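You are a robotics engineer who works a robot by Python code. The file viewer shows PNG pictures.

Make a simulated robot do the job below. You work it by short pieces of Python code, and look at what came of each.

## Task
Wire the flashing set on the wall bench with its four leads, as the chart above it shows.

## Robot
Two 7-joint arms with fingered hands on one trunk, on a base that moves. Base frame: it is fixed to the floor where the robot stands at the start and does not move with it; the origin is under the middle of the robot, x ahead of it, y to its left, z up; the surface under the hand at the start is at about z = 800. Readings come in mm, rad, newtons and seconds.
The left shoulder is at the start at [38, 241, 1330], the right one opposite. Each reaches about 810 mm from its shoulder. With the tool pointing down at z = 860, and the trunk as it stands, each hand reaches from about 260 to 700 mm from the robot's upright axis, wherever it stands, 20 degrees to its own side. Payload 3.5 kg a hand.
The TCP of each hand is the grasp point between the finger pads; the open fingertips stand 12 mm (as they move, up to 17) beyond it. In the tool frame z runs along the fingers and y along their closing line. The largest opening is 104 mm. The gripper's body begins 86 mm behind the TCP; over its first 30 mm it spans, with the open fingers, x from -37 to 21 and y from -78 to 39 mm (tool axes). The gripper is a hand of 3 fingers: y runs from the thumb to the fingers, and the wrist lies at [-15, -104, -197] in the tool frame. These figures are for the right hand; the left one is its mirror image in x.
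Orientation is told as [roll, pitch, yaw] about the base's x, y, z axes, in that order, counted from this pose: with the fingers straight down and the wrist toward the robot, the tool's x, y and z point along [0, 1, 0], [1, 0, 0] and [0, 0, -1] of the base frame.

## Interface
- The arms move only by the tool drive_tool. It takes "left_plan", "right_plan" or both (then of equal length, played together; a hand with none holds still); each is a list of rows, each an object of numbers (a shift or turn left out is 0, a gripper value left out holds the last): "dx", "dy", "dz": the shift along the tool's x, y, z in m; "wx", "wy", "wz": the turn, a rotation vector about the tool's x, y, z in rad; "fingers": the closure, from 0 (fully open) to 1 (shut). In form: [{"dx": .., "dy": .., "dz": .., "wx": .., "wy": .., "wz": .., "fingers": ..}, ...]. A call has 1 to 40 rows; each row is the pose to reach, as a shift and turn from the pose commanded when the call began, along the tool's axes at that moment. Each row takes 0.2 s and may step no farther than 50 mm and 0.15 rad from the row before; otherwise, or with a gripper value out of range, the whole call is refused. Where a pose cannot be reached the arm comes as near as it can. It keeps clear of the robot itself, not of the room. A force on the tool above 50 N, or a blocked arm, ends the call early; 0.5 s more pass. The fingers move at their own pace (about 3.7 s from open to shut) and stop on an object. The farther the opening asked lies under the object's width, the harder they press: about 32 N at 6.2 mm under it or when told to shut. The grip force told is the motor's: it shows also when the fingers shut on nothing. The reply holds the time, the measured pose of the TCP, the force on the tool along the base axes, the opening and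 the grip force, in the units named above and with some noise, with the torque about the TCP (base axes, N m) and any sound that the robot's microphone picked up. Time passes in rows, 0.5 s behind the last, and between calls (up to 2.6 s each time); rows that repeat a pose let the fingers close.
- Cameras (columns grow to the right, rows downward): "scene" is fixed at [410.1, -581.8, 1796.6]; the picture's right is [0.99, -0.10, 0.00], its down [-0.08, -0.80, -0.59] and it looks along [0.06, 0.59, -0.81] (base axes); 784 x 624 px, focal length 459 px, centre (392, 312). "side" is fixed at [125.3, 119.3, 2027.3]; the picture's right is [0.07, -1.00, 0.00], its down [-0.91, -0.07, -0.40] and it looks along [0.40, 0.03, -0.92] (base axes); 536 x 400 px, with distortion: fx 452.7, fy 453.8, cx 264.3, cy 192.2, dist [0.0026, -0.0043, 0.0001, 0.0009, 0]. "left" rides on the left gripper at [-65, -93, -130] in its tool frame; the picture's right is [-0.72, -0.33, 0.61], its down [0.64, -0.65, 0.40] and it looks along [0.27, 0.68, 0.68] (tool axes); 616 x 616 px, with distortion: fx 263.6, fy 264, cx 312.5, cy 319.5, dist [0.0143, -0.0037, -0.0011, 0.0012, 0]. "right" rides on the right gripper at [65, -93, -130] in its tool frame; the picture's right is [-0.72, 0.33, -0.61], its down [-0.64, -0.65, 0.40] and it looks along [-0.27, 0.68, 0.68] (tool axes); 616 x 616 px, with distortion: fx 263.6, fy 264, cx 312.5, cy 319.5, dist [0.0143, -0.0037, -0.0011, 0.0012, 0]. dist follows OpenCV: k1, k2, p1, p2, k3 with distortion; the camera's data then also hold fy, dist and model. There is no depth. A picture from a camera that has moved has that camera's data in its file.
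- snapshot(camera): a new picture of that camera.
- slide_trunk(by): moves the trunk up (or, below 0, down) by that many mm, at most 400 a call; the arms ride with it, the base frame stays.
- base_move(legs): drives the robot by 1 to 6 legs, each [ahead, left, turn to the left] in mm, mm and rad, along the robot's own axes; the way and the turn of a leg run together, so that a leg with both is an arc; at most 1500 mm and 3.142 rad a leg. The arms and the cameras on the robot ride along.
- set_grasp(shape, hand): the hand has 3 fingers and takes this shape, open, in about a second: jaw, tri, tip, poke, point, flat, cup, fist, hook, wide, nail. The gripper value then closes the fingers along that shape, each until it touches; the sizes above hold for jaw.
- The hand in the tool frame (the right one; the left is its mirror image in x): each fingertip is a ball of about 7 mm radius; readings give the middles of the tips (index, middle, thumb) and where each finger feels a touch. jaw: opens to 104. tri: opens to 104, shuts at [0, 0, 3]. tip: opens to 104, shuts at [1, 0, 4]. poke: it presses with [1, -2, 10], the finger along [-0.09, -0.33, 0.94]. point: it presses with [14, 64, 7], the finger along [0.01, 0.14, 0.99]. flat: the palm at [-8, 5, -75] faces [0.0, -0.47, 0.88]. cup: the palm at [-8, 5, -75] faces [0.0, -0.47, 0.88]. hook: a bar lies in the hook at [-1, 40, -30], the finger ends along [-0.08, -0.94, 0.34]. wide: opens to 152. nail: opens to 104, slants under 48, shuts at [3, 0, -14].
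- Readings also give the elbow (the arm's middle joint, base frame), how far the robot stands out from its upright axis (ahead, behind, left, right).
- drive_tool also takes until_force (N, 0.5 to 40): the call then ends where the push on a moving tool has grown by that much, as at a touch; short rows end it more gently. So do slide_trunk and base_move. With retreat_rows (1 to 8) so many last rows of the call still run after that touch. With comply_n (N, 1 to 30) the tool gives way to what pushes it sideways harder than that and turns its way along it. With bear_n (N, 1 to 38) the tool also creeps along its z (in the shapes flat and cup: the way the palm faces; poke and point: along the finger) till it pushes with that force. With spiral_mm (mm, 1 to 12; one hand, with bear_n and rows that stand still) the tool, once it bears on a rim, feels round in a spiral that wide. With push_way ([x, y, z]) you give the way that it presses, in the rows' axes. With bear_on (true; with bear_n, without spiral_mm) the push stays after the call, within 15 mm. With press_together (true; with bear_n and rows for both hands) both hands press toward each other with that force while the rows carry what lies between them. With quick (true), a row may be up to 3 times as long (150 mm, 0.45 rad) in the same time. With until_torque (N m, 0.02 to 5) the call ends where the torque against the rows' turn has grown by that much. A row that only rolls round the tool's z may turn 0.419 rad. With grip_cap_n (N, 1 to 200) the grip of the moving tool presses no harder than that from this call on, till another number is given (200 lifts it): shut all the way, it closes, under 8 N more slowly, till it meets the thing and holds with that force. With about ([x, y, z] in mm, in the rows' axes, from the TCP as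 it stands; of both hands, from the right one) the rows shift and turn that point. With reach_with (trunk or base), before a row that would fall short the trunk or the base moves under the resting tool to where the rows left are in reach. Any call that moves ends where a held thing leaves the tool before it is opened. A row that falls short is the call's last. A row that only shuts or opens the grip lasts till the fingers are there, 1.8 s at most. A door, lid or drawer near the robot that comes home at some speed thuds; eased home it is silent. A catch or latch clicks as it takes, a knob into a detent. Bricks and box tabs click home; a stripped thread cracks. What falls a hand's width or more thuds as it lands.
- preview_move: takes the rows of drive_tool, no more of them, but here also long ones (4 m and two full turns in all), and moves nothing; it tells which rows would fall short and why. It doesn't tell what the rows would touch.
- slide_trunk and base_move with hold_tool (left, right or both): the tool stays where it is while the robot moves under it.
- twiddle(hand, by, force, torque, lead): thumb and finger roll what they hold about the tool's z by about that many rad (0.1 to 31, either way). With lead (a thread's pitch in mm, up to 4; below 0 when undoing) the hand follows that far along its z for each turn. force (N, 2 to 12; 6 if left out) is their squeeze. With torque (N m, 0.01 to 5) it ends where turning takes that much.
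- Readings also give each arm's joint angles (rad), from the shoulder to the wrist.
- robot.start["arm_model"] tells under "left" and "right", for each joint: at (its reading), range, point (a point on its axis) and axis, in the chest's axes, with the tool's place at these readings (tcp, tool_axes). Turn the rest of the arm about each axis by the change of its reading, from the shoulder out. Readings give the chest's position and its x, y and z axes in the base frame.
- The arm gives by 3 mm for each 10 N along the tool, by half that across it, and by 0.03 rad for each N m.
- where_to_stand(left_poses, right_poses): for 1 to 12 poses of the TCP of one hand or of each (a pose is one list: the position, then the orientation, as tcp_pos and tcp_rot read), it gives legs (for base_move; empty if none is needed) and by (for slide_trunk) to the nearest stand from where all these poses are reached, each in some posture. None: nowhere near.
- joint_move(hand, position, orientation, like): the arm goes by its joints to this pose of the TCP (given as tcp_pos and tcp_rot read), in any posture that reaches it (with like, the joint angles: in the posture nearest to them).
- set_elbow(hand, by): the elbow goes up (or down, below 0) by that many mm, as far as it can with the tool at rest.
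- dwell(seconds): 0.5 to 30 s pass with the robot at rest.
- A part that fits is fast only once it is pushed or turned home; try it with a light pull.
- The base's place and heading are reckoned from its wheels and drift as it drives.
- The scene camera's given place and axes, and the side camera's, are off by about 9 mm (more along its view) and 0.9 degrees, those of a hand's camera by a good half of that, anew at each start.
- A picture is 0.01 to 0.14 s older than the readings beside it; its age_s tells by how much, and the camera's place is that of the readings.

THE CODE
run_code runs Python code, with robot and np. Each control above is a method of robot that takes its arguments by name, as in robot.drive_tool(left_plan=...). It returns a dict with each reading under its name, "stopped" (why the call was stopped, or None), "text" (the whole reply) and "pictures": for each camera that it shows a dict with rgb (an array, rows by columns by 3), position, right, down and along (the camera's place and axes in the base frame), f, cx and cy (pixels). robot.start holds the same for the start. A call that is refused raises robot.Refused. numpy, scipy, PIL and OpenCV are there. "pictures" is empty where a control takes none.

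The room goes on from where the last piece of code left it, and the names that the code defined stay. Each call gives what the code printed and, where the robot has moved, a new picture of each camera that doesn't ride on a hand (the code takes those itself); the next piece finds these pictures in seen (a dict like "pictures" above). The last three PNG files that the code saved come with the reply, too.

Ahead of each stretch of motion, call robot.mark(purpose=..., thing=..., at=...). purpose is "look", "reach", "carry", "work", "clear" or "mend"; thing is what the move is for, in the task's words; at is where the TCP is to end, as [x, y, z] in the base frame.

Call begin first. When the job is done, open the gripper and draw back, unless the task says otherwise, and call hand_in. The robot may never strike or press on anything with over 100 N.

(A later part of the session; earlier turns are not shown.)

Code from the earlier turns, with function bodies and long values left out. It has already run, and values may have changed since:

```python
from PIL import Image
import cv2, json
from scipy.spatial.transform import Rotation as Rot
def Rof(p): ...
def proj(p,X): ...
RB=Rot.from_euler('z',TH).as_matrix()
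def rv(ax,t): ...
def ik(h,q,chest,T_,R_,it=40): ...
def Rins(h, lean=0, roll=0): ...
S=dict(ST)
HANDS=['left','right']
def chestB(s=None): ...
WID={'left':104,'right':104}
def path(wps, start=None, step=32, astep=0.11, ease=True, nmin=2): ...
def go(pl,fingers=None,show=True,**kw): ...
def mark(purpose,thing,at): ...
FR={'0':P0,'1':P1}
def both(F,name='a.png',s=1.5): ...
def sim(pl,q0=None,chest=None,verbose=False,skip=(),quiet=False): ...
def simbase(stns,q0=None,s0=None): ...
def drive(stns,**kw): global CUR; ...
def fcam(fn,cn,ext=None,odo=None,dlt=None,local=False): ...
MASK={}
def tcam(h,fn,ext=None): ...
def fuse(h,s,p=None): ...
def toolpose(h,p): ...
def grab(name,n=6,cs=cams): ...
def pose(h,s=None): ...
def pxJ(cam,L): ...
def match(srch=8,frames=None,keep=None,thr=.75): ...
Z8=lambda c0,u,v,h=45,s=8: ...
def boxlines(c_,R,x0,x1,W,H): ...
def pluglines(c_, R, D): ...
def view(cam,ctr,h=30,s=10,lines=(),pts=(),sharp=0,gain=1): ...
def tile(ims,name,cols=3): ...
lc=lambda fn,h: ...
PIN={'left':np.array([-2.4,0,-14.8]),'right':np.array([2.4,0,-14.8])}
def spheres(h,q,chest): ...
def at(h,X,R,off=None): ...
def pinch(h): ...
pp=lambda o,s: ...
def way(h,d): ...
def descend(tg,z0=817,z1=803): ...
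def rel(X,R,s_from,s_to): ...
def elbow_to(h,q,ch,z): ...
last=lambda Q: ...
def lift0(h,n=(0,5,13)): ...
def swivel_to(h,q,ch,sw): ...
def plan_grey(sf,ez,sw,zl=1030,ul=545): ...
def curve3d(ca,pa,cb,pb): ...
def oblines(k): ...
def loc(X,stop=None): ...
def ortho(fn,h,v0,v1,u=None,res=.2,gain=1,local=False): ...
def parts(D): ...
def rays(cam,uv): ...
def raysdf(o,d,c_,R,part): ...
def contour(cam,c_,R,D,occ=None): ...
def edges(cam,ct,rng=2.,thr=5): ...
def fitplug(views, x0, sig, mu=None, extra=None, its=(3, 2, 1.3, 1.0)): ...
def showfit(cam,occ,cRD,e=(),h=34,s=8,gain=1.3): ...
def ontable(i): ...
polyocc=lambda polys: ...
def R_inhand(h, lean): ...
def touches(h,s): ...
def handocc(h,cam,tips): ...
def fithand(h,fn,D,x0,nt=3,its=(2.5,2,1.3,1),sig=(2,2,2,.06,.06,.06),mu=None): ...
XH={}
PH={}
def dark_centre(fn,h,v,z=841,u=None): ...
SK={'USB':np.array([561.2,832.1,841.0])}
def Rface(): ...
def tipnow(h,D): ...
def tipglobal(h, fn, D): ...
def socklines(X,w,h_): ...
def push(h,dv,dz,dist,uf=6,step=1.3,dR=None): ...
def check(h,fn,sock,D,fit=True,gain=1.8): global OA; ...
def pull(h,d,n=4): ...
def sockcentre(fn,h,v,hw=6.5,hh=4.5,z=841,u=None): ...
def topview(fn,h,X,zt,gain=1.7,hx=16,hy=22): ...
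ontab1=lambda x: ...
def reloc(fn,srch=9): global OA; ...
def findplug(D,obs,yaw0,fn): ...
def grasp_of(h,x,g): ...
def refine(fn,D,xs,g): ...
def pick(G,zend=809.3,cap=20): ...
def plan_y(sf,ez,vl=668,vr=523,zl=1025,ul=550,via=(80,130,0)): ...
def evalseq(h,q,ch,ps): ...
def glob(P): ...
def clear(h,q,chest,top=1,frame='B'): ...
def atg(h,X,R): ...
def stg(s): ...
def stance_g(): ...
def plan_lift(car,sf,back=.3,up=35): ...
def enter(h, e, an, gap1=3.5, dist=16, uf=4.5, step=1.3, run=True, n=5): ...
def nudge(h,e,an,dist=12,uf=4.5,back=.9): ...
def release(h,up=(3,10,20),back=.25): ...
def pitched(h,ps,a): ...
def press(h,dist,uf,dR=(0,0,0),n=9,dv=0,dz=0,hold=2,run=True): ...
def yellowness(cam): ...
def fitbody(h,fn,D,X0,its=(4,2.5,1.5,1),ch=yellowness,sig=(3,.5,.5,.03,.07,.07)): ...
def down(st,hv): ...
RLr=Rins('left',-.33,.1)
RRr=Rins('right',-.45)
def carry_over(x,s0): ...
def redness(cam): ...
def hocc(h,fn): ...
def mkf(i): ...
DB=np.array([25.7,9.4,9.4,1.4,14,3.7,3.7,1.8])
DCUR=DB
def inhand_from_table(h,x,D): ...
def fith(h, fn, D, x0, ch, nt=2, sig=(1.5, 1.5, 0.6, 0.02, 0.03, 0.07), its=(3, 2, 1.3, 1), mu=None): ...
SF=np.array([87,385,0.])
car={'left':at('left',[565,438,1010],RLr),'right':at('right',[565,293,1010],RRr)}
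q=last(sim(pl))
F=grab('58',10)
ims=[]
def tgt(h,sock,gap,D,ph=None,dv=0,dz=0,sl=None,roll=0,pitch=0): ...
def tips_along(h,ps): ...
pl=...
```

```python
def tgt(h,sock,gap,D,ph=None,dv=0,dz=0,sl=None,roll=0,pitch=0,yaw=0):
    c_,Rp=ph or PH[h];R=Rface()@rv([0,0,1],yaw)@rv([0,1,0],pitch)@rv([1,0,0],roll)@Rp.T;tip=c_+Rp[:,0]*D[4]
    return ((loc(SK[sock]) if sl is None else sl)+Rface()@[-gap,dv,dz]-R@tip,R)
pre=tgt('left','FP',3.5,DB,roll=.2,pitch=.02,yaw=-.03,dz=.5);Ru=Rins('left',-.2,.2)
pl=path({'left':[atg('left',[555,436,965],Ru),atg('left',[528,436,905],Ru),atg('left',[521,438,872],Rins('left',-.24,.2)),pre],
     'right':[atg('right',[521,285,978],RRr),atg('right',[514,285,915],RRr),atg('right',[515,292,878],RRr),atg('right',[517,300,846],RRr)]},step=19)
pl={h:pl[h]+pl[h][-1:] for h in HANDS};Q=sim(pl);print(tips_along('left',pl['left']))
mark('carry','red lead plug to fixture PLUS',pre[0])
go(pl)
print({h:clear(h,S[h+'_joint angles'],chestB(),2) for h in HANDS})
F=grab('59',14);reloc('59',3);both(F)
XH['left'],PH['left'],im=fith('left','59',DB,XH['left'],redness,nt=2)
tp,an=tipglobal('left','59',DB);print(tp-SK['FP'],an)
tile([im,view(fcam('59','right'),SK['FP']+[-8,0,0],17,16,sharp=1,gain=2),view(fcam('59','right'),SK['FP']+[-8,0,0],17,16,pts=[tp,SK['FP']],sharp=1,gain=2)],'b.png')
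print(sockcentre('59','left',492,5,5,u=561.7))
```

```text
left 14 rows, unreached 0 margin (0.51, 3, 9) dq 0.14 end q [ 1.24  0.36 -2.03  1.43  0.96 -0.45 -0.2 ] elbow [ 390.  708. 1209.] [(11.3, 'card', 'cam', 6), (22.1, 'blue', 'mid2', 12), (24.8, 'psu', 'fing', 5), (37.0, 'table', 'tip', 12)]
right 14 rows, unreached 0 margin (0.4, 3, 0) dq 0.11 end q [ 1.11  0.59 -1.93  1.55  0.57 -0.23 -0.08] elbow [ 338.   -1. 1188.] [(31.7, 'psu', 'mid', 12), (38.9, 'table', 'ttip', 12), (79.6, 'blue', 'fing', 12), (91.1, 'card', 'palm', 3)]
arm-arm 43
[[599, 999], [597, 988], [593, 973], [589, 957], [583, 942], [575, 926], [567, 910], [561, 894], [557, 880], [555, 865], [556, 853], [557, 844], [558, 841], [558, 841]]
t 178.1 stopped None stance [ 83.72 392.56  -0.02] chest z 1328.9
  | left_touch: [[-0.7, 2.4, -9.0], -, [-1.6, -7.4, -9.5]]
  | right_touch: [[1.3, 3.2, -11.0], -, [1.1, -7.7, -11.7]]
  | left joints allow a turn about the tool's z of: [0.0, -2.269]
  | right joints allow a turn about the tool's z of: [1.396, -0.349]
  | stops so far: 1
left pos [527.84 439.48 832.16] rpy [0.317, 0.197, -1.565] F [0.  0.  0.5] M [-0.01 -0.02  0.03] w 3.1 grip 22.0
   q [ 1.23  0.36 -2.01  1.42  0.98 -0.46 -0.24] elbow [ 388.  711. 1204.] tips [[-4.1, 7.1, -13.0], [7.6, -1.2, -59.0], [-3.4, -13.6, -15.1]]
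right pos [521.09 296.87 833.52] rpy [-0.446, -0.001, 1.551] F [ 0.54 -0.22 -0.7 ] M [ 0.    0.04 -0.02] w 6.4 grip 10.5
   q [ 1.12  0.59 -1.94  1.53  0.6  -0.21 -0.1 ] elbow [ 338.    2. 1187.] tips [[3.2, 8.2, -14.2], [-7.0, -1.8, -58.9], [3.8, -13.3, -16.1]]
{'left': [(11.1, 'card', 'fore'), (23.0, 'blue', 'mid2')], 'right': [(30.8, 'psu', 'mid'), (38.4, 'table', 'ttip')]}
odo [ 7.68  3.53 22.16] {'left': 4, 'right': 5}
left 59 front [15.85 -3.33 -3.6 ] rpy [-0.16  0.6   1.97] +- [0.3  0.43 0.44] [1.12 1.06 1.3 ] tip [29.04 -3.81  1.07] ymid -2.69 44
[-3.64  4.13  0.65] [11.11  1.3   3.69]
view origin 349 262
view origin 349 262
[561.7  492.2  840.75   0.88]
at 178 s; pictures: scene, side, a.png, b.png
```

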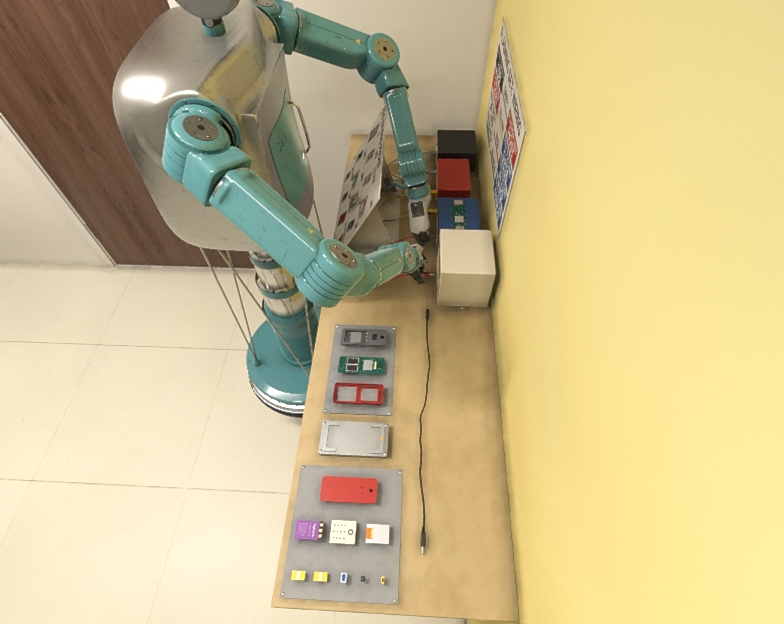

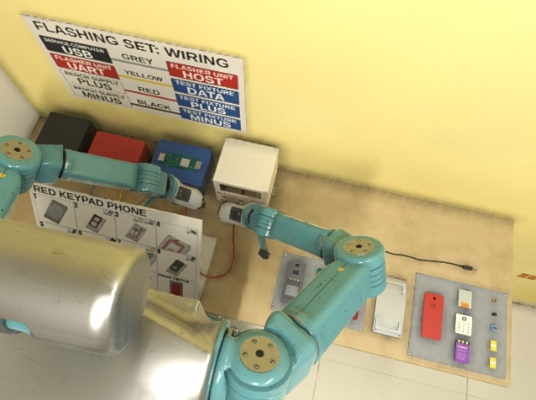

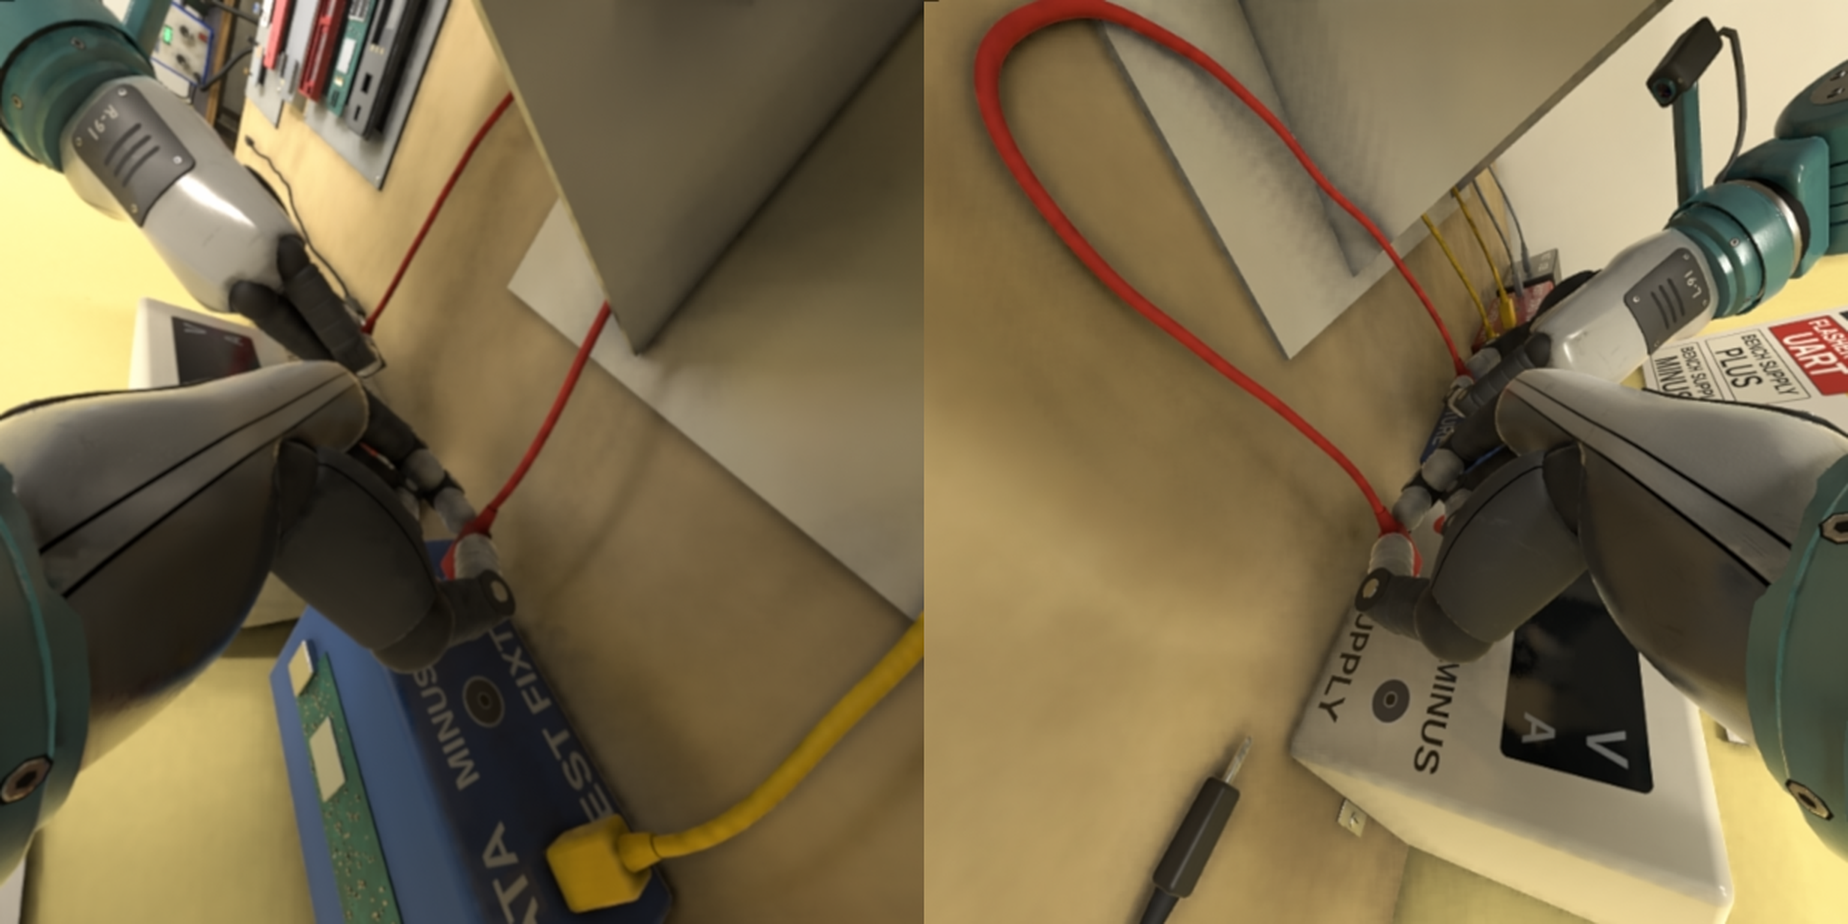

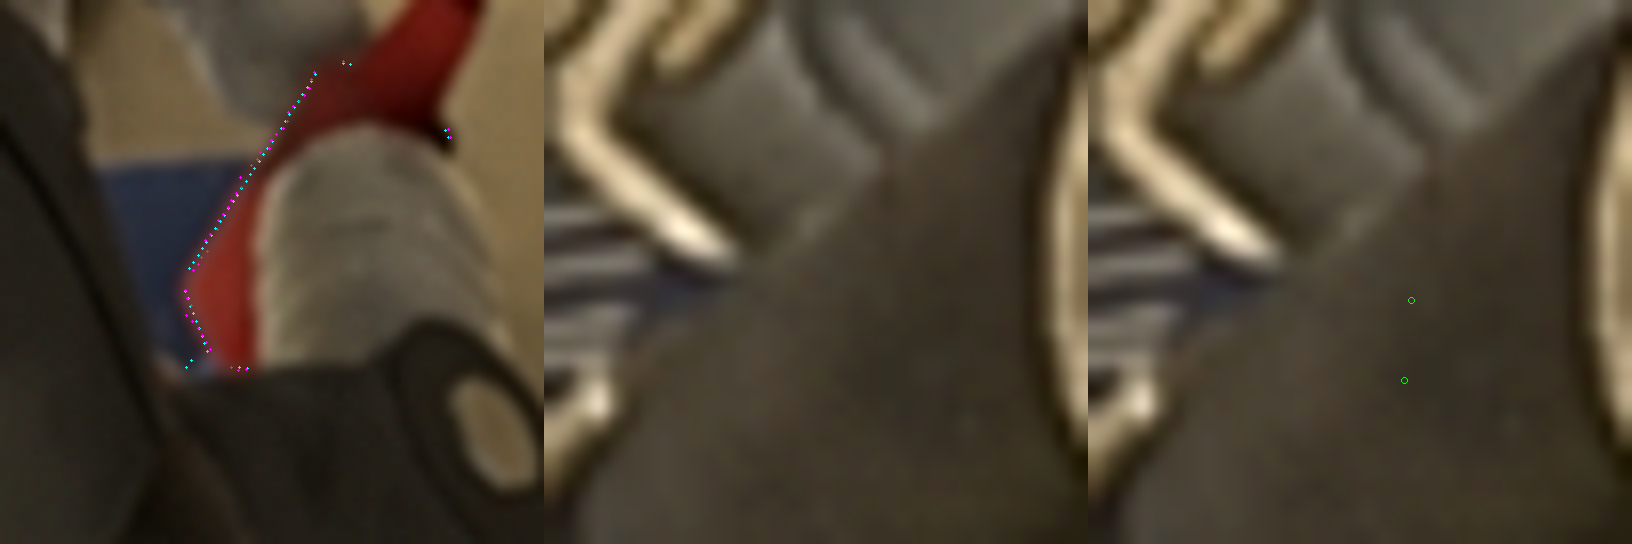

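```python
def lineup(h,e,an,gap=2,n=4):
    T,R=pose(h);c_,Rp=PH[h];tip=c_+Rp[:,0]*DCUR[4];Rf=Rface();S0=T+R@tip-Rf@e;ps=[]
    for i in range(1,n+1):
        g=np.sin(i/n*np.pi/2);R2=Rot.from_rotvec(-np.radians(an)*g).as_matrix()@R
        ps.append(at(h,S0+Rf@[e[0]+(-gap-e[0])*g,e[1]*(1-g),e[2]*(1-g)],R2,tip))
    ps+=ps[-1:];sim({h:ps});go({h:ps})
def bcheck(h,fn,sock,ch,ref,gain=1.6):
    # ref: (v of a neighbouring ring, its ring centre as seen before)
    grab(fn,14);reloc(fn,3)
    x0=XH[h].copy();mu=np.r_[x0[:2],ZREF[h],0,0,0]
    XH[h],PH[h],im=fith(h,fn,DB,x0,ch,nt=2,mu=mu)
    tc=tcam(h,fn);gc=fcam(fn,h);c_,Rp=PH[h];M=Rof(gc).T@Rof(tc);d=M@Rp[:,0];tp=gc['position']+M@(c_+Rp[:,0]*DB[4]-tc['position'])
    an=np.degrees([0,-np.arcsin(d[2]),np.arctan2(d[1],d[0])]);sc_=sockcentre(fn,h,ref[1],5,5,u=ref[0]);off=sc_[:3]-ref if sc_[3]>.7 else np.zeros(3)
    e=tp-SK[sock]-off;print('ref ring',sc_,'tip - socket',e,'angles',an)
    ct=(305,372) if h=='left' else (322,370);ring=[SK[sock]+off+[0,r_*np.cos(t),r_*np.sin(t)] for r_ in (7.8,) for t in np.linspace(0,6.283,25)]
    tile([im,view(gc,ct,34,8,list(zip(ring[:-1],ring[1:]))+[(tp,tp-d*14)],sharp=1,gain=gain),view(gc,ct,136,2,gain=gain*.8)],'a.png')
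    return e,an
ZREF={'left':-3.8,'right':-2.3}
lineup('left',np.array([-3.64,3.9,.55]),np.array([0,.95,3.8]))
e,an=bcheck('left','60','FP',redness,np.array([561.7,491.9,840.75]))
```

```text
left 5 rows, unreached 0 margin (0.52, 3, 2) dq 0.03 end q [ 1.25  0.35 -2.05  1.41  1.04 -0.42 -0.33] elbow [ 391.  707. 1210.] [(12.7, 'card', 'fore', 0), (22.3, 'blue', 'mid', 2), (35.3, 'table', 'tip', 2), (39.9, 'psu', 'mid2', 3)]
arm-arm 42
t 179.5 stopped None stance [ 83.72 392.56  -0.02] chest z 1328.9
  | left_touch: [[-1.5, 1.8, -8.8], -, [-0.2, -8.3, -9.6]]
  | right_touch: [[3.7, 3.0, -10.5], -, [2.7, -6.5, -12.8]]
  | left joints allow a turn about the tool's z of: [0.0, -2.269]
  | stops so far: 1
left pos [528.78 437.65 830.91] rpy [0.338, 0.193, -1.624] F [ 0.63  0.51 -0.2 ] M [-0.01 -0.01  0.01] w 3.1 grip 22.4
   q [ 1.24  0.35 -2.04  1.41  1.02 -0.42 -0.31] elbow [ 389.  709. 1209.] tips [[-4.1, 7.1, -13.0], [7.6, -1.2, -59.0], [-3.4, -13.6, -15.1]]
odo [ 7.55  3.33 21.86] {'left': 3, 'right': 4}
left 60 front [15.65 -3.85 -3.98] rpy [-0.05  0.59  2.89] +- [0.29 0.43 0.43] [1.12 1.07 1.27] tip [28.83 -4.56  0.68] ymid -2.91 45
ref ring [561.7  492.4  840.9    0.88] tip - socket [-3.43  0.2   0.3 ] angles [ 0.   -0.39  1.07]
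view origin 271 338
view origin 169 236
at 180 s; pictures: scene, side, a.png
```

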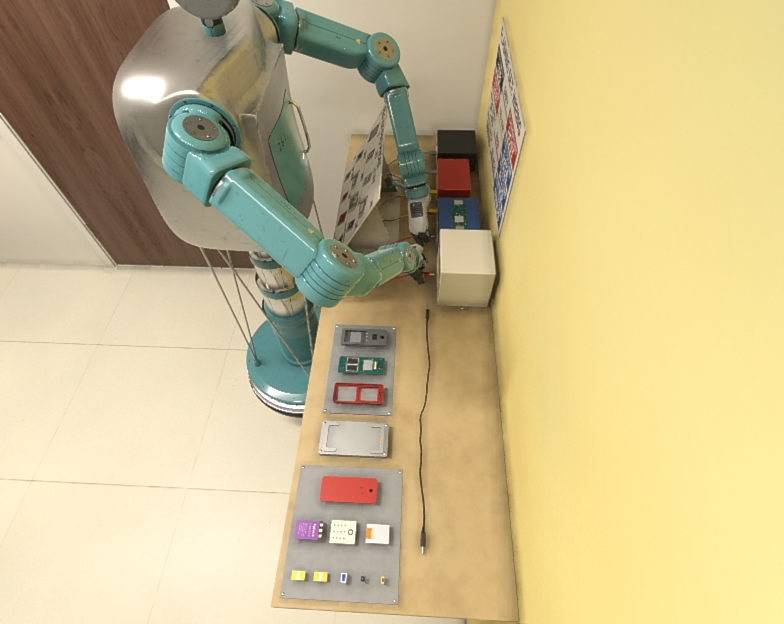

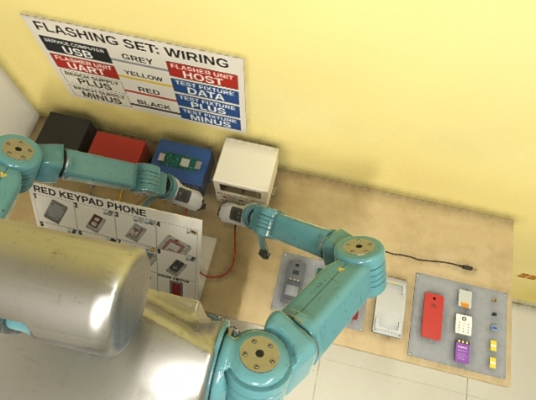

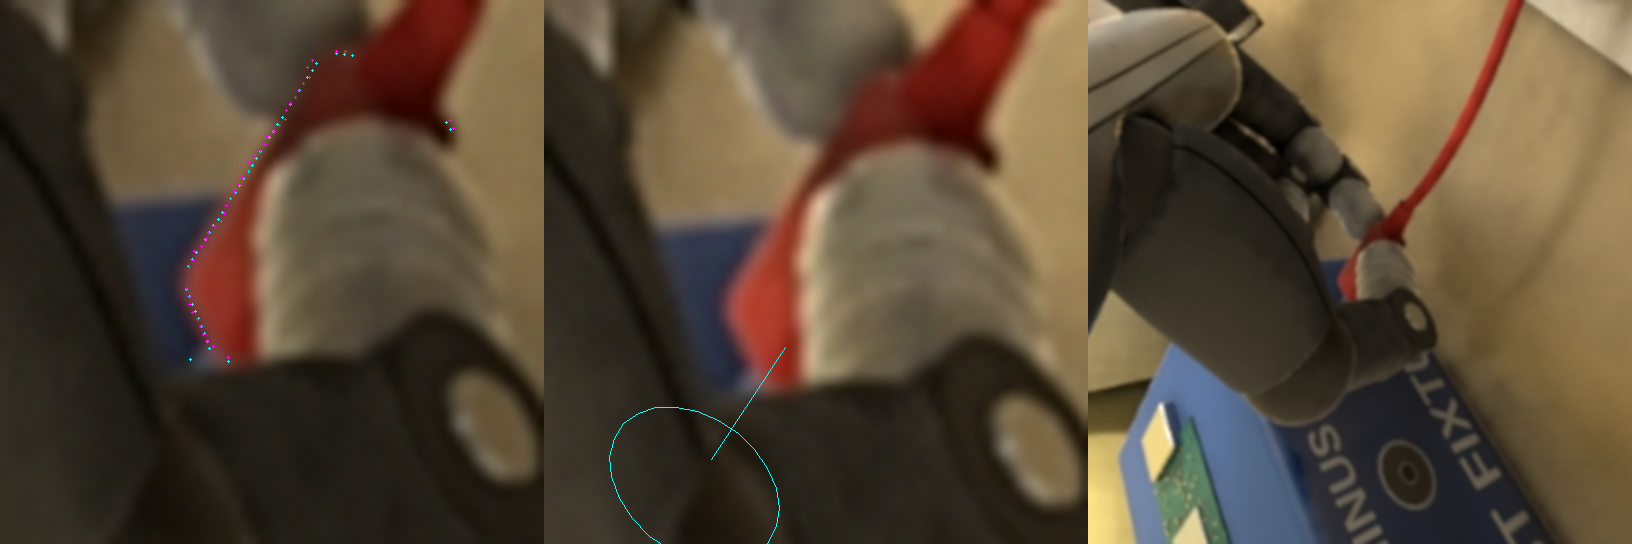

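```python
mark('work','red lead plug into fixture PLUS',tgt('left','FP',-13,DB,roll=.2)[0])
S0=enter('left',e+[0,.2,0],an*.5,gap1=2,n=2,dist=17,uf=4)
e,an=bcheck('left','61','FP',redness,np.array([561.7,491.9,840.75]))
```

```text
left 15 rows, unreached 0 margin (0.49, 3, 8) dq 0.03 end q [ 1.27  0.31 -2.07  1.32  1.21 -0.38 -0.48] elbow [ 395.  697. 1213.] [(4.8, 'blue', 'mid', 14), (13.9, 'card', 'fore', 0), (29.4, 'psu', 'fing', 14), (34.9, 'table', 'tip', 0)]
arm-arm 43
t 182.1 stopped stopped in row 10 (left hand): the force on the tool changed by as much as was asked; the commanded pose now lies on the row's line, as far along as the tool got stance [ 83.81 392.57  -0.02] chest z 1331.7
  | left_touch: [[0.3, 1.2, -8.4], -, [-1.2, -7.8, -10.0]]
  | right_touch: [[0.3, 1.3, -10.7], -, [0.5, -8.2, -10.9]]
  | left joints allow a turn about the tool's z of: [0.0, -2.269]
  | stops so far: 1
  | stopped in row 10 (left hand): the force on the tool changed by as much as was asked; the commanded pose now lies on the row's line, as far along as the tool got
left pos [538.1  437.06 830.34] rpy [0.338, 0.193, -1.632] F [1.96 0.42 0.2 ] M [-0.    0.03 -0.02] w 3.2 grip 21.9
   q [ 1.27  0.32 -2.09  1.36  1.11 -0.37 -0.37] elbow [ 394.  699. 1217.] tips [[-4.1, 7.1, -13.0], [7.6, -1.2, -59.0], [-3.4, -13.6, -15.1]]
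tip - socket by readings [ 5.92 -0.22 -0.27]
odo [ 7.5   3.18 21.68] {'left': 3, 'right': 4}
left 61 front [15.69 -3.71 -4.17] rpy [-0.2   0.83  2.06] +- [0.3  0.42 0.42] [1.13 1.06 1.26] tip [28.86 -4.21  0.55] ymid -3.11 46
ref ring [561.7  492.45 841.     0.91] tip - socket [ 6.25 -0.98 -0.28] angles [ 0.   -0.   -0.16]
view origin 271 338
view origin 169 236
at 182 s; pictures: scene, side, a.png
```

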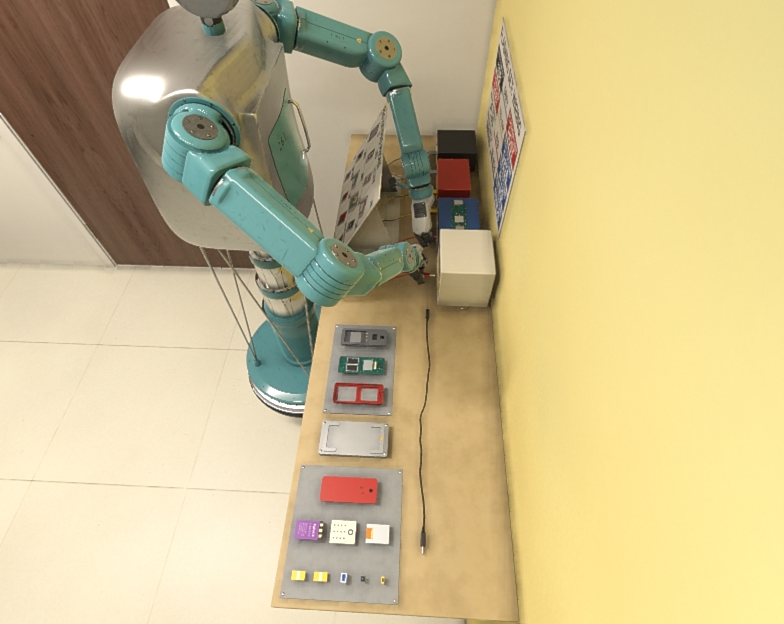

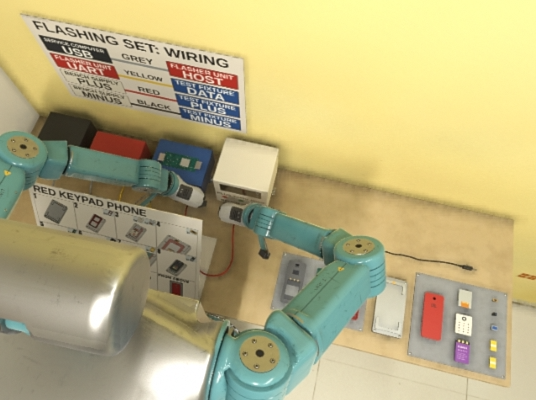

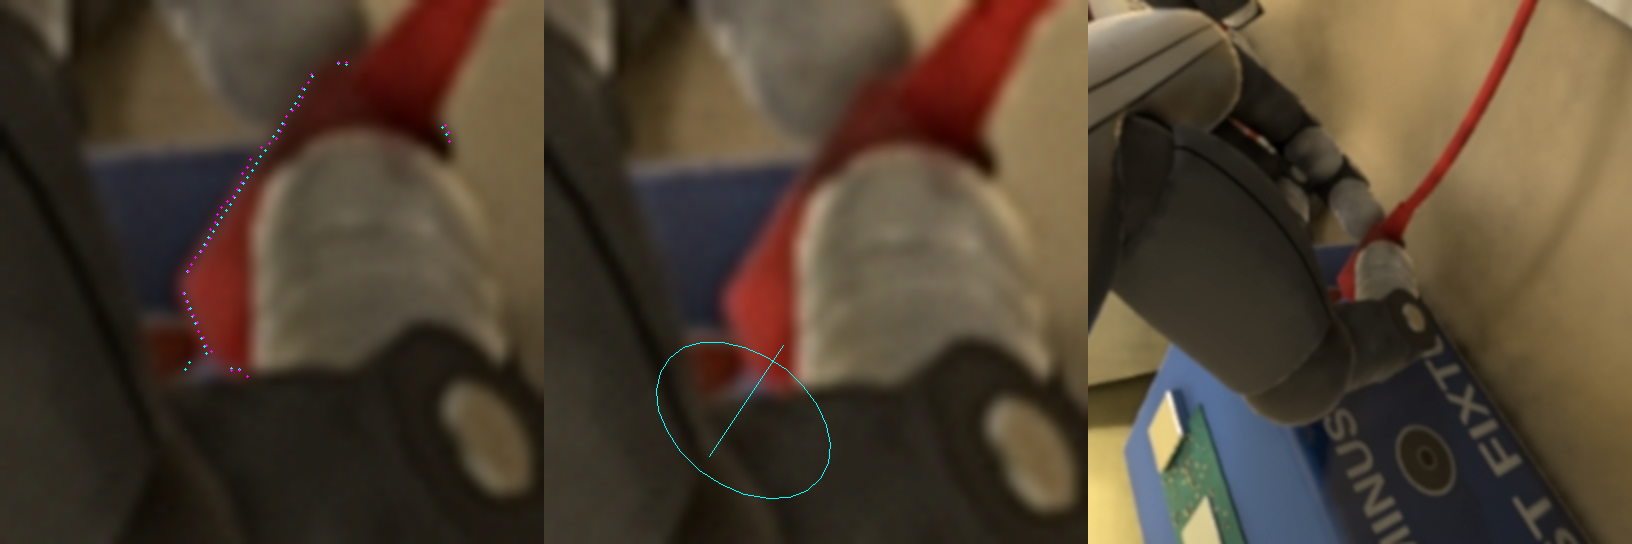

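```python
press('left',14.5,17,dv=1.0,dz=.3,n=11)
print(RB.T@np.array(S['left_mean force']),clear('left',S['left_joint angles'],chestB(),2))
XH['left'][0]-=1.5
e,an=bcheck('left','62','FP',redness,np.array([561.7,491.9,840.75]))
```

```text
left 13 rows, unreached 0 margin (0.48, 3, 0) dq 0.01 end q [ 1.26  0.31 -2.07  1.29  1.24 -0.37 -0.51] elbow [ 396.  695. 1214.] [(-0.7, 'blue', 'mid', 10), (22.3, 'card', 'fore', 0), (26.0, 'psu', 'fing', 10), (34.5, 'table', 'tip', 0)]
arm-arm 45
t 185.1 stopped None stance [ 83.72 392.56  -0.02] chest z 1331.9
  | left_mean force: [-8.7, 1.39, -0.12]
  | left_touch: [[0.1, 0.7, -8.6], -, [-1.7, -7.6, -10.1]]
  | right_mean force: [0.25, -0.09, -0.49]
  | right_touch: [[0.9, 1.7, -10.4], -, [0.4, -8.5, -10.4]]
  | left joints allow a turn about the tool's z of: [0.0, 0.0]
  | stops so far: 1
left pos [547.95 435.09 831.06] rpy [0.33, 0.19, -1.636] F [-9.39 -0.2  -0.5 ] M [ 0.   -0.07 -0.03] w 3.6 grip 22.3
   q [ 1.29  0.29 -2.12  1.3   1.28 -0.34 -0.5 ] elbow [ 398.  691. 1220.] tips [[-3.6, 7.3, -13.7], [7.6, -1.2, -59.0], [-4.0, -13.7, -14.4]]
no snap [ 9.94 -1.92  0.77] F [-9.39 -0.2  -0.5 ]
[-8.81 -0.01 -0.12] [(3.5, 'blue', 'mid'), (26.9, 'psu', 'fing')]
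odo [ 7.46  3.22 21.44] {'left': 4, 'right': 3}
left 62 front [12.5  -3.57 -4.51] rpy [-0.08  1.45  2.67] +- [0.35 0.5  0.4 ] [1.13 1.17 1.57] tip [25.61 -4.22  0.35] ymid -3.15 45
ref ring [561.7  492.35 841.05   0.91] tip - socket [13.12 -1.11 -1.1 ] angles [0.   0.91 0.33]
view origin 271 338
view origin 169 236
at 185 s; pictures: scene, side, a.png
```

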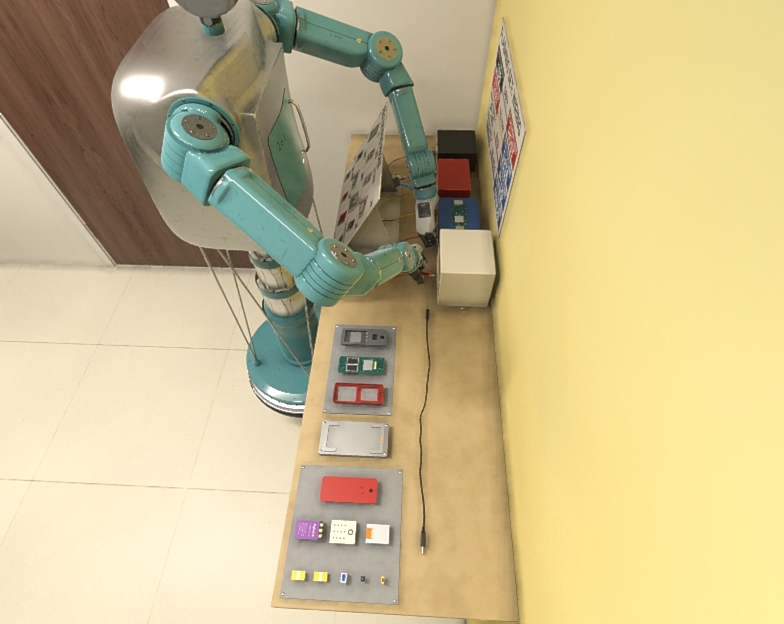

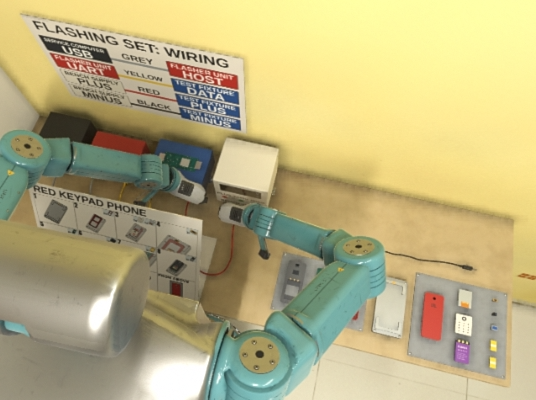

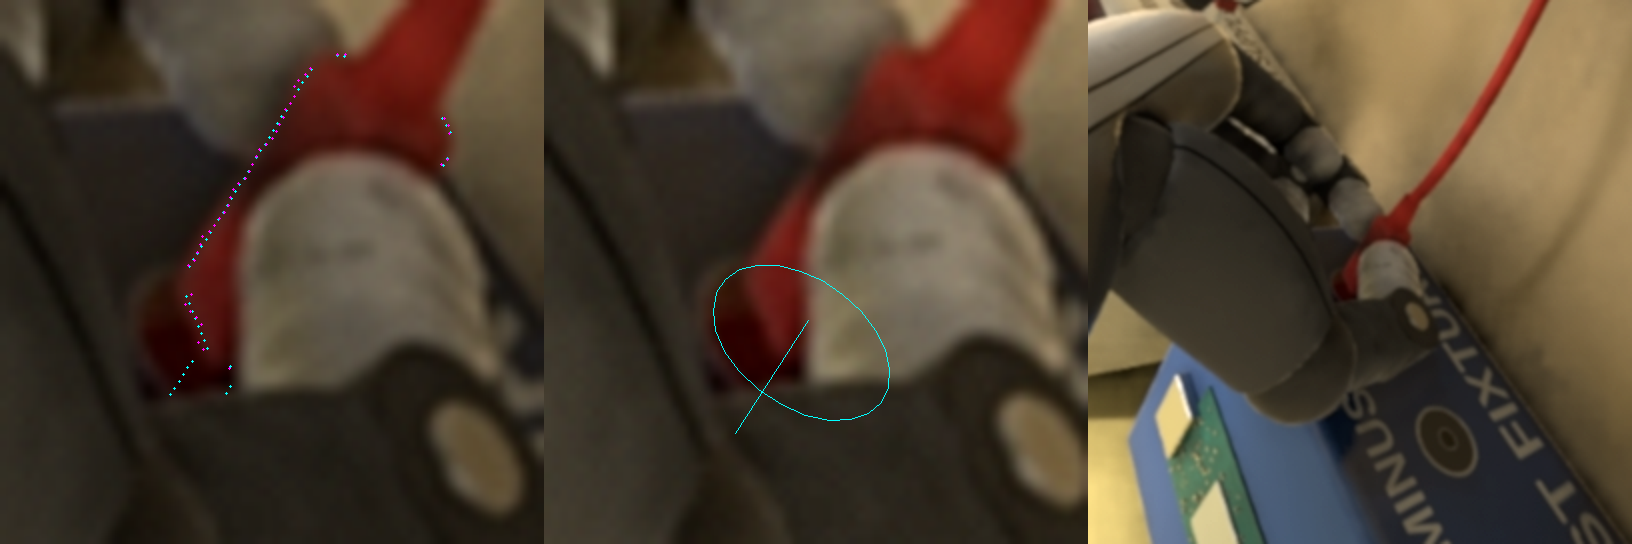

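```python
press('left',3.5,9,dv=.2,dz=0,n=4,hold=3)
print(RB.T@np.array(S['left_mean force']),clear('left',S['left_joint angles'],chestB(),2))
ZREF['left']=-5
e,an=bcheck('left','63','FP',redness,np.array([561.7,491.9,840.75]))
```

```text
left 7 rows, unreached 0 margin (0.46, 3, 0) dq 0.01 end q [ 1.26  0.3  -2.08  1.28  1.29 -0.37 -0.56] elbow [ 395.  691. 1215.] [(0.2, 'blue', 'mid', 5), (24.8, 'psu', 'fing', 3), (30.9, 'card', 'fore', 0), (35.2, 'table', 'tip', 0)]
arm-arm 47
t 186.8 stopped None stance [ 83.62 392.54  -0.02] chest z 1331.9
  | left_mean force: [-11.43, 3.74, 2.84]
  | left_touch: [[-0.2, 1.3, -8.9], -, [-2.4, -7.0, -9.8]]
  | right_mean force: [0.18, 0.16, 0.04]
  | right_touch: [[0.3, 1.9, -10.3], -, [1.2, -7.6, -12.1]]
  | left joints allow a turn about the tool's z of: [0.0, 0.0]
  | heard: snap
  | stops so far: 1
left pos [550.24 435.12 830.82] rpy [0.33, 0.191, -1.636] F [-13.27   3.13   3.4 ] M [-0.01 -0.15  0.  ] w 3.6 grip 22.3
   q [ 1.29  0.28 -2.12  1.28  1.31 -0.34 -0.53] elbow [ 398.  687. 1222.] tips [[-3.6, 7.3, -13.7], [7.6, -1.2, -59.0], [-4.0, -13.7, -14.4]]
SNAP [ 2.3   0.02 -0.23] F [-13.27   3.13   3.4 ]
[-11.88   1.87   2.84] [(0.4, 'blue', 'mid'), (25.1, 'psu', 'fing')]
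odo [ 7.33  3.22 21.22] {'left': 4, 'right': 3}
left 63 front [12.25 -3.74 -5.  ] rpy [-0.08  0.72  2.51] +- [0.37 0.5  0.41] [1.14 1.27 1.57] tip [25.42 -4.36 -0.3 ] ymid -3.02 41
ref ring [561.7  492.35 841.2    0.88] tip - socket [14.42 -1.1  -0.93] angles [0.   0.28 0.02]
view origin 271 338
view origin 169 236
at 187 s; pictures: scene, side, a.png
```

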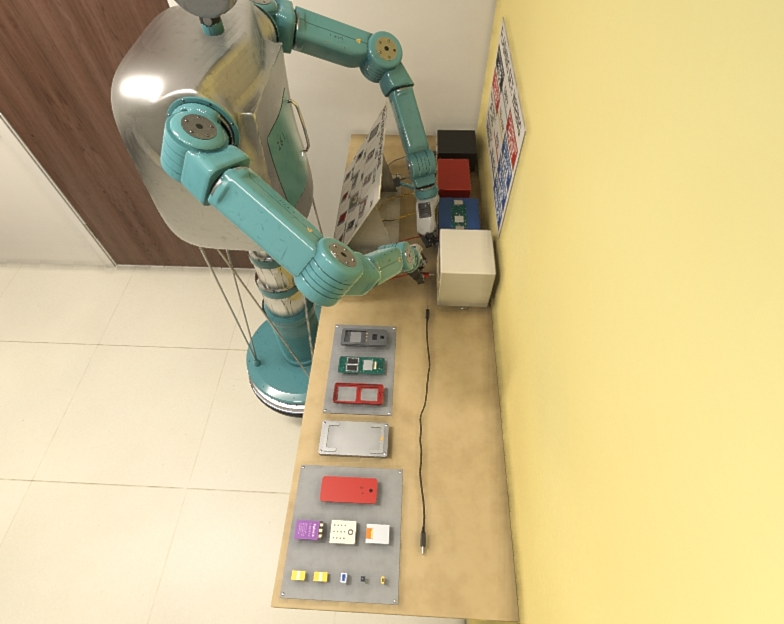

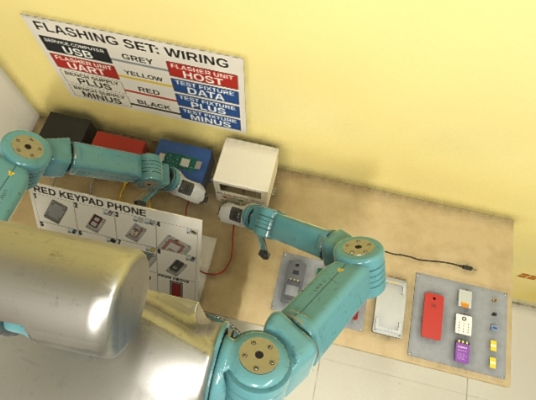

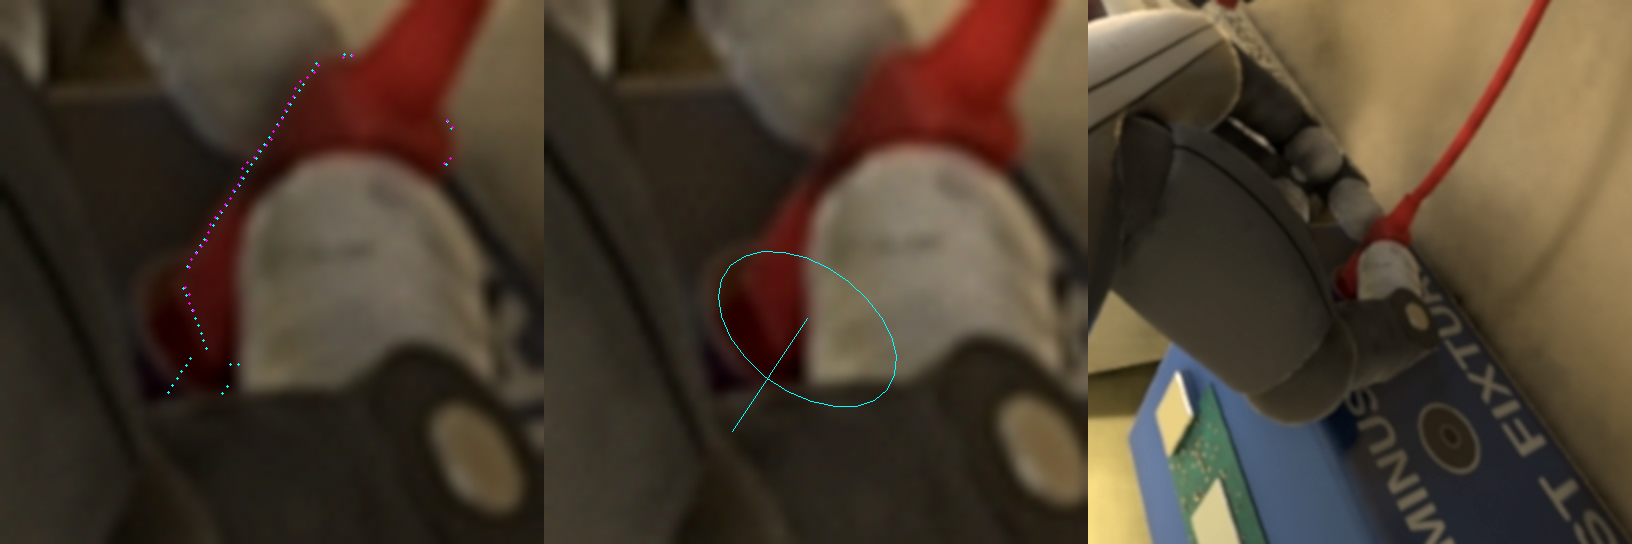

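```python
def pull(h,d,dv=0,dz=0,n=4):
    T,R=pose(h);Rf=Rface();ps=[(T+Rf@np.array([-d,dv,dz])*f,R) for f in list(np.sin(np.arange(1,n+1)/n*np.pi/2))+[1,1]]
    go({h:ps});print('moved',pose(h)[0]-T,'F',RB.T@np.array(S[h+'_mean force']))
pull('left',9.5,dv=-.3,dz=.3)
e,an=bcheck('left','64','FP',redness,np.array([561.7,491.9,840.75]))
```

```text
t 188.1 stopped None stance [ 83.72 392.56  -0.02] chest z 1331.0
  | left_mean force: [2.03, 0.67, -1.44]
  | left_touch: [[0.3, 1.5, -8.8], -, [-0.1, -7.6, -9.4]]
  | right_mean force: [-0.49, -0.04, -0.03]
  | right_touch: [[1.3, 2.5, -9.3], -, [1.0, -8.4, -11.9]]
  | left joints allow a turn about the tool's z of: [0.0, 0.0]
  | stops so far: 1
left pos [547.6  437.03 830.86] rpy [0.334, 0.192, -1.632] F [ 3.03  1.3  -1.1 ] M [-0.02 -0.    0.04] w 3.0 grip 22.1
   q [ 1.29  0.3  -2.12  1.31  1.23 -0.35 -0.46] elbow [ 398.  693. 1220.] tips [[-4.2, 7.4, -13.3], [7.6, -1.2, -59.0], [-1.7, -12.9, -13.3]]
moved [-2.64  1.9   0.03] F [ 1.9   0.98 -1.44]
odo [ 7.36  3.17 21.11] {'left': 4, 'right': 3}
left 64 front [12.36 -2.73 -5.22] rpy [-0.02  0.14 -0.11] +- [1.23 0.56 0.47] [1.15 1.37 1.76] tip [25.59 -2.7  -0.65] ymid -2.81 29
ref ring [561.7  492.35 841.25   0.85] tip - socket [12.36 -1.39 -0.28] angles [ 0.   -0.03 -2.44]
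view origin 271 338
view origin 169 236
at 188 s; pictures: scene, side, a.png
```

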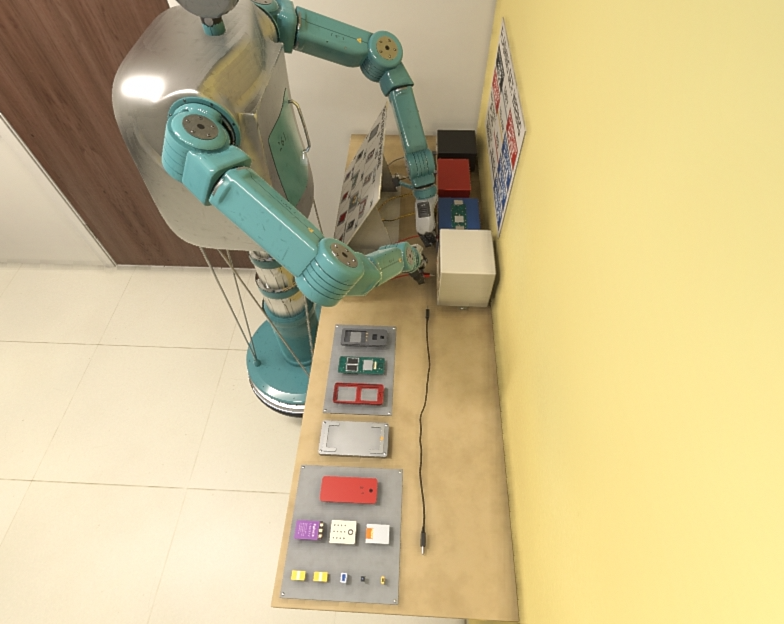

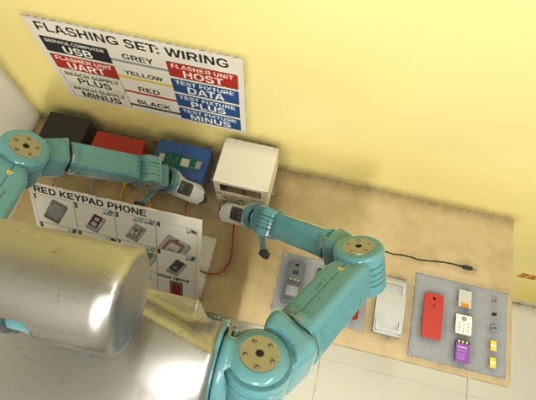

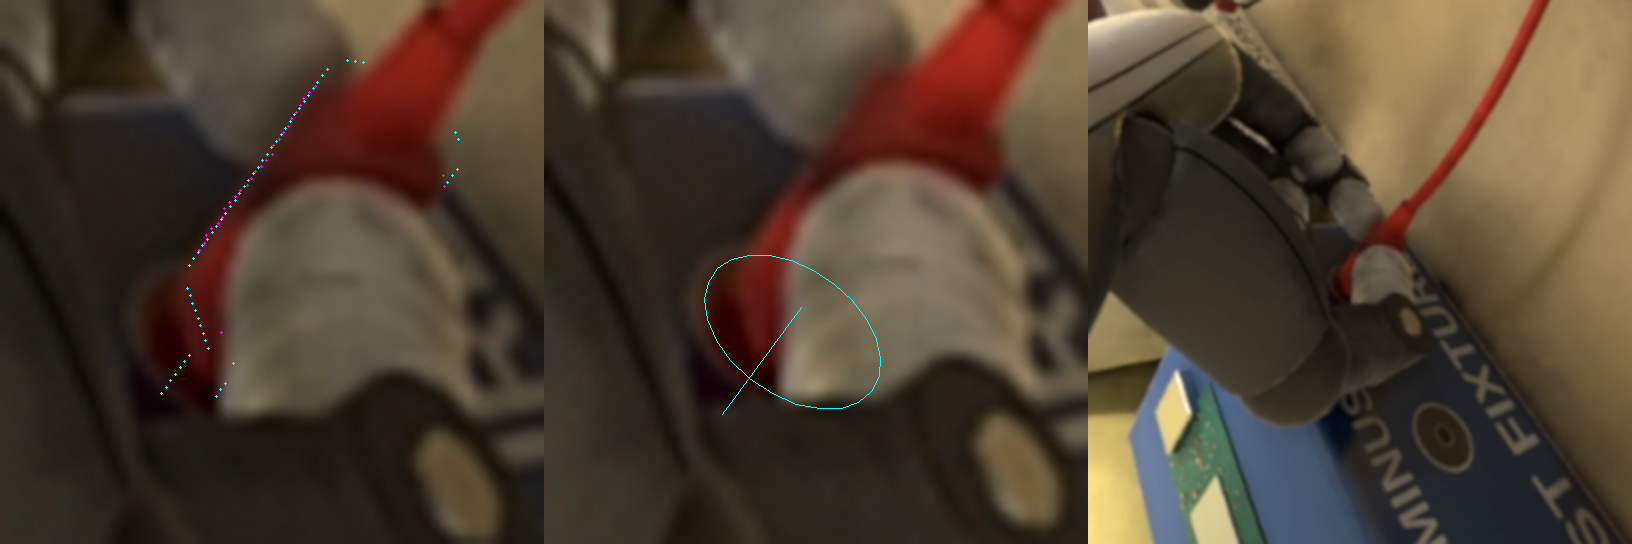

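```python
def seenfrom(h,ps,Xg):
    tc=tcam(h,'64');uv=proj(tc,(loc(Xg)-ps[0])@ps[1]);D_=cv2.distanceTransform(MASK[h].astype(np.uint8),cv2.DIST_L2,3)
    return uv.round(),round(float(D_[int(uv[1]),int(uv[0])]),1),glob(ps[0]+ps[1]@tc['position']).round()
for X in ([540,480,880],[540,470,895],[545,480,905],[535,480,895],[550,470,915],[545,460,905]):
    ps=atg('left',X,Rins('left',-.24,.15));q1,_=ik('left',np.array(S['left_joint angles']),chestB(),*ps)
    print(X,seenfrom('left',ps,SK['SP']),seenfrom('left',ps,SK['FP'])[:2],clear('left',q1,chestB(),2))
```

```text
[540, 480, 880] (array([269., 272.]), 0.0, array([456., 560., 991.])) (array([309., 339.]), 0.0) [(13.6, 'blue', 'mid'), (36.6, 'card', 'cam')]
[540, 470, 895] (array([284., 281.]), 0.0, array([ 456.,  550., 1006.])) (array([327., 349.]), 2.7) [(19.6, 'blue', 'tip'), (29.0, 'card', 'cam')]
[545, 480, 905] (array([290., 274.]), 1.0, array([ 461.,  560., 1016.])) (array([332., 337.]), 0.0) [(23.4, 'blue', 'tip'), (28.4, 'card', 'cam')]
[535, 480, 895] (array([279., 279.]), 0.0, array([ 451.,  560., 1006.])) (array([318., 344.]), 0.0) [(23.8, 'blue', 'tip'), (24.7, 'card', 'cam')]
[550, 470, 915] (array([303., 279.]), 3.7, array([ 466.,  550., 1026.])) (array([349., 343.]), 15.3) [(27.7, 'card', 'cam'), (30.4, 'blue', 'tip')]
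[545, 460, 905] (array([298., 286.]), 0.0, array([ 461.,  540., 1016.])) (array([344., 355.]), 18.8) [(23.4, 'blue', 'tip'), (28.4, 'card', 'cam')]
at 188 s; pictures: none, as the robot has not moved
```

```python
WID['left']=20
f0={'left':release('left')};Rw=Rins('left',-.24,.15)
p2=path({'left':[atg('left',[542,452,895],Rins('left',-.28,.17)),atg('left',[548,470,922],Rw)]},start=last(f0),step=18)
pl={'left':f0['left']+p2['left']};sim(pl)
mark('clear','red lead plug in fixture PLUS',pl['left'][-1][0])
go(pl,.8)
grab('65',14);reloc('65',3)
XH['right'],PH['right'],im=fith('right','65',DB,XH['right'],redness,nt=3,mu=np.r_[XH['right'][:2],ZREF['right'],0,0,0])
print([sockcentre('65','right',v,5,5,u=562.2).round(2).tolist() for v in (250.8,)],[sockcentre('65','left',v,5,5,u=562.2).round(2).tolist() for v in (346.7,)])
for fn in ('3','4','36','58'): print(fn,[sockcentre(fn,'right',v,5,5,u=562.2,z=840.5).round(2).tolist()[1:] for v in (346.7,298.8,250.8)])
both(FR['65']);Image.fromarray(im).save('b.png')
```

```text
left 12 rows, unreached 0 margin (0.46, 3, 0) dq 0.1 end q [ 1.44  0.48 -2.04  1.51  1.51 -0.48 -0.63] elbow [ 396.  743. 1267.] [(3.7, 'blue', 'mid', 0), (22.8, 'card', 'cam', 11), (24.5, 'psu', 'fing', 0), (33.4, 'table', 'tip', 0)]
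arm-arm 41
t 191.7 stopped None stance [ 83.72 392.56  -0.02] chest z 1331.5
  | right_touch: [[0.7, 1.7, -10.3], -, [0.9, -8.4, -12.2]]
  | left joints allow a turn about the tool's z of: [2.443, 0.0]
  | stops so far: 1
left pos [549.91 467.47 909.23] rpy [0.242, 0.151, -1.598] F [ 0.25  0.34 -0.4 ] M [ 0.02  0.01 -0.05] w 20.9 grip 0.1
   q [ 1.46  0.47 -2.07  1.52  1.52 -0.46 -0.62] elbow [ 399.  739. 1273.] tips [[-2.7, 18.4, -13.2], [8.2, -4.3, -47.1], [-2.4, -18.9, -14.9]]
odo [ 7.39  3.08 21.11] {'left': 13, 'right': 3}
right 65 front [-16.48  -3.15  -1.81] rpy [-0.12 -0.95 -0.57] +- [0.32 0.47 0.43] [1.13 0.93 1.27] tip [-29.18  -3.29   4.07] ymid -2.71 36
[[562.2, 251.05, 840.55, 0.94]] [[562.2, 345.25, 839.5, 0.78]]
3 [[346.95, 840.4, 0.97], [298.8, 840.45, 0.98], [250.85, 840.55, 0.98]]
4 [[346.9, 840.35, 0.98], [298.85, 840.45, 0.98], [250.85, 840.6, 0.99]]
36 [[347.0, 839.9, 0.96], [298.8, 839.9, 0.97], [252.3, 842.0, -0.41]]
58 [[347.15, 840.05, 0.96], [299.05, 840.25, 0.96], [250.8, 840.55, 0.98]]
at 192 s; pictures: scene, side, a.png, b.png
```

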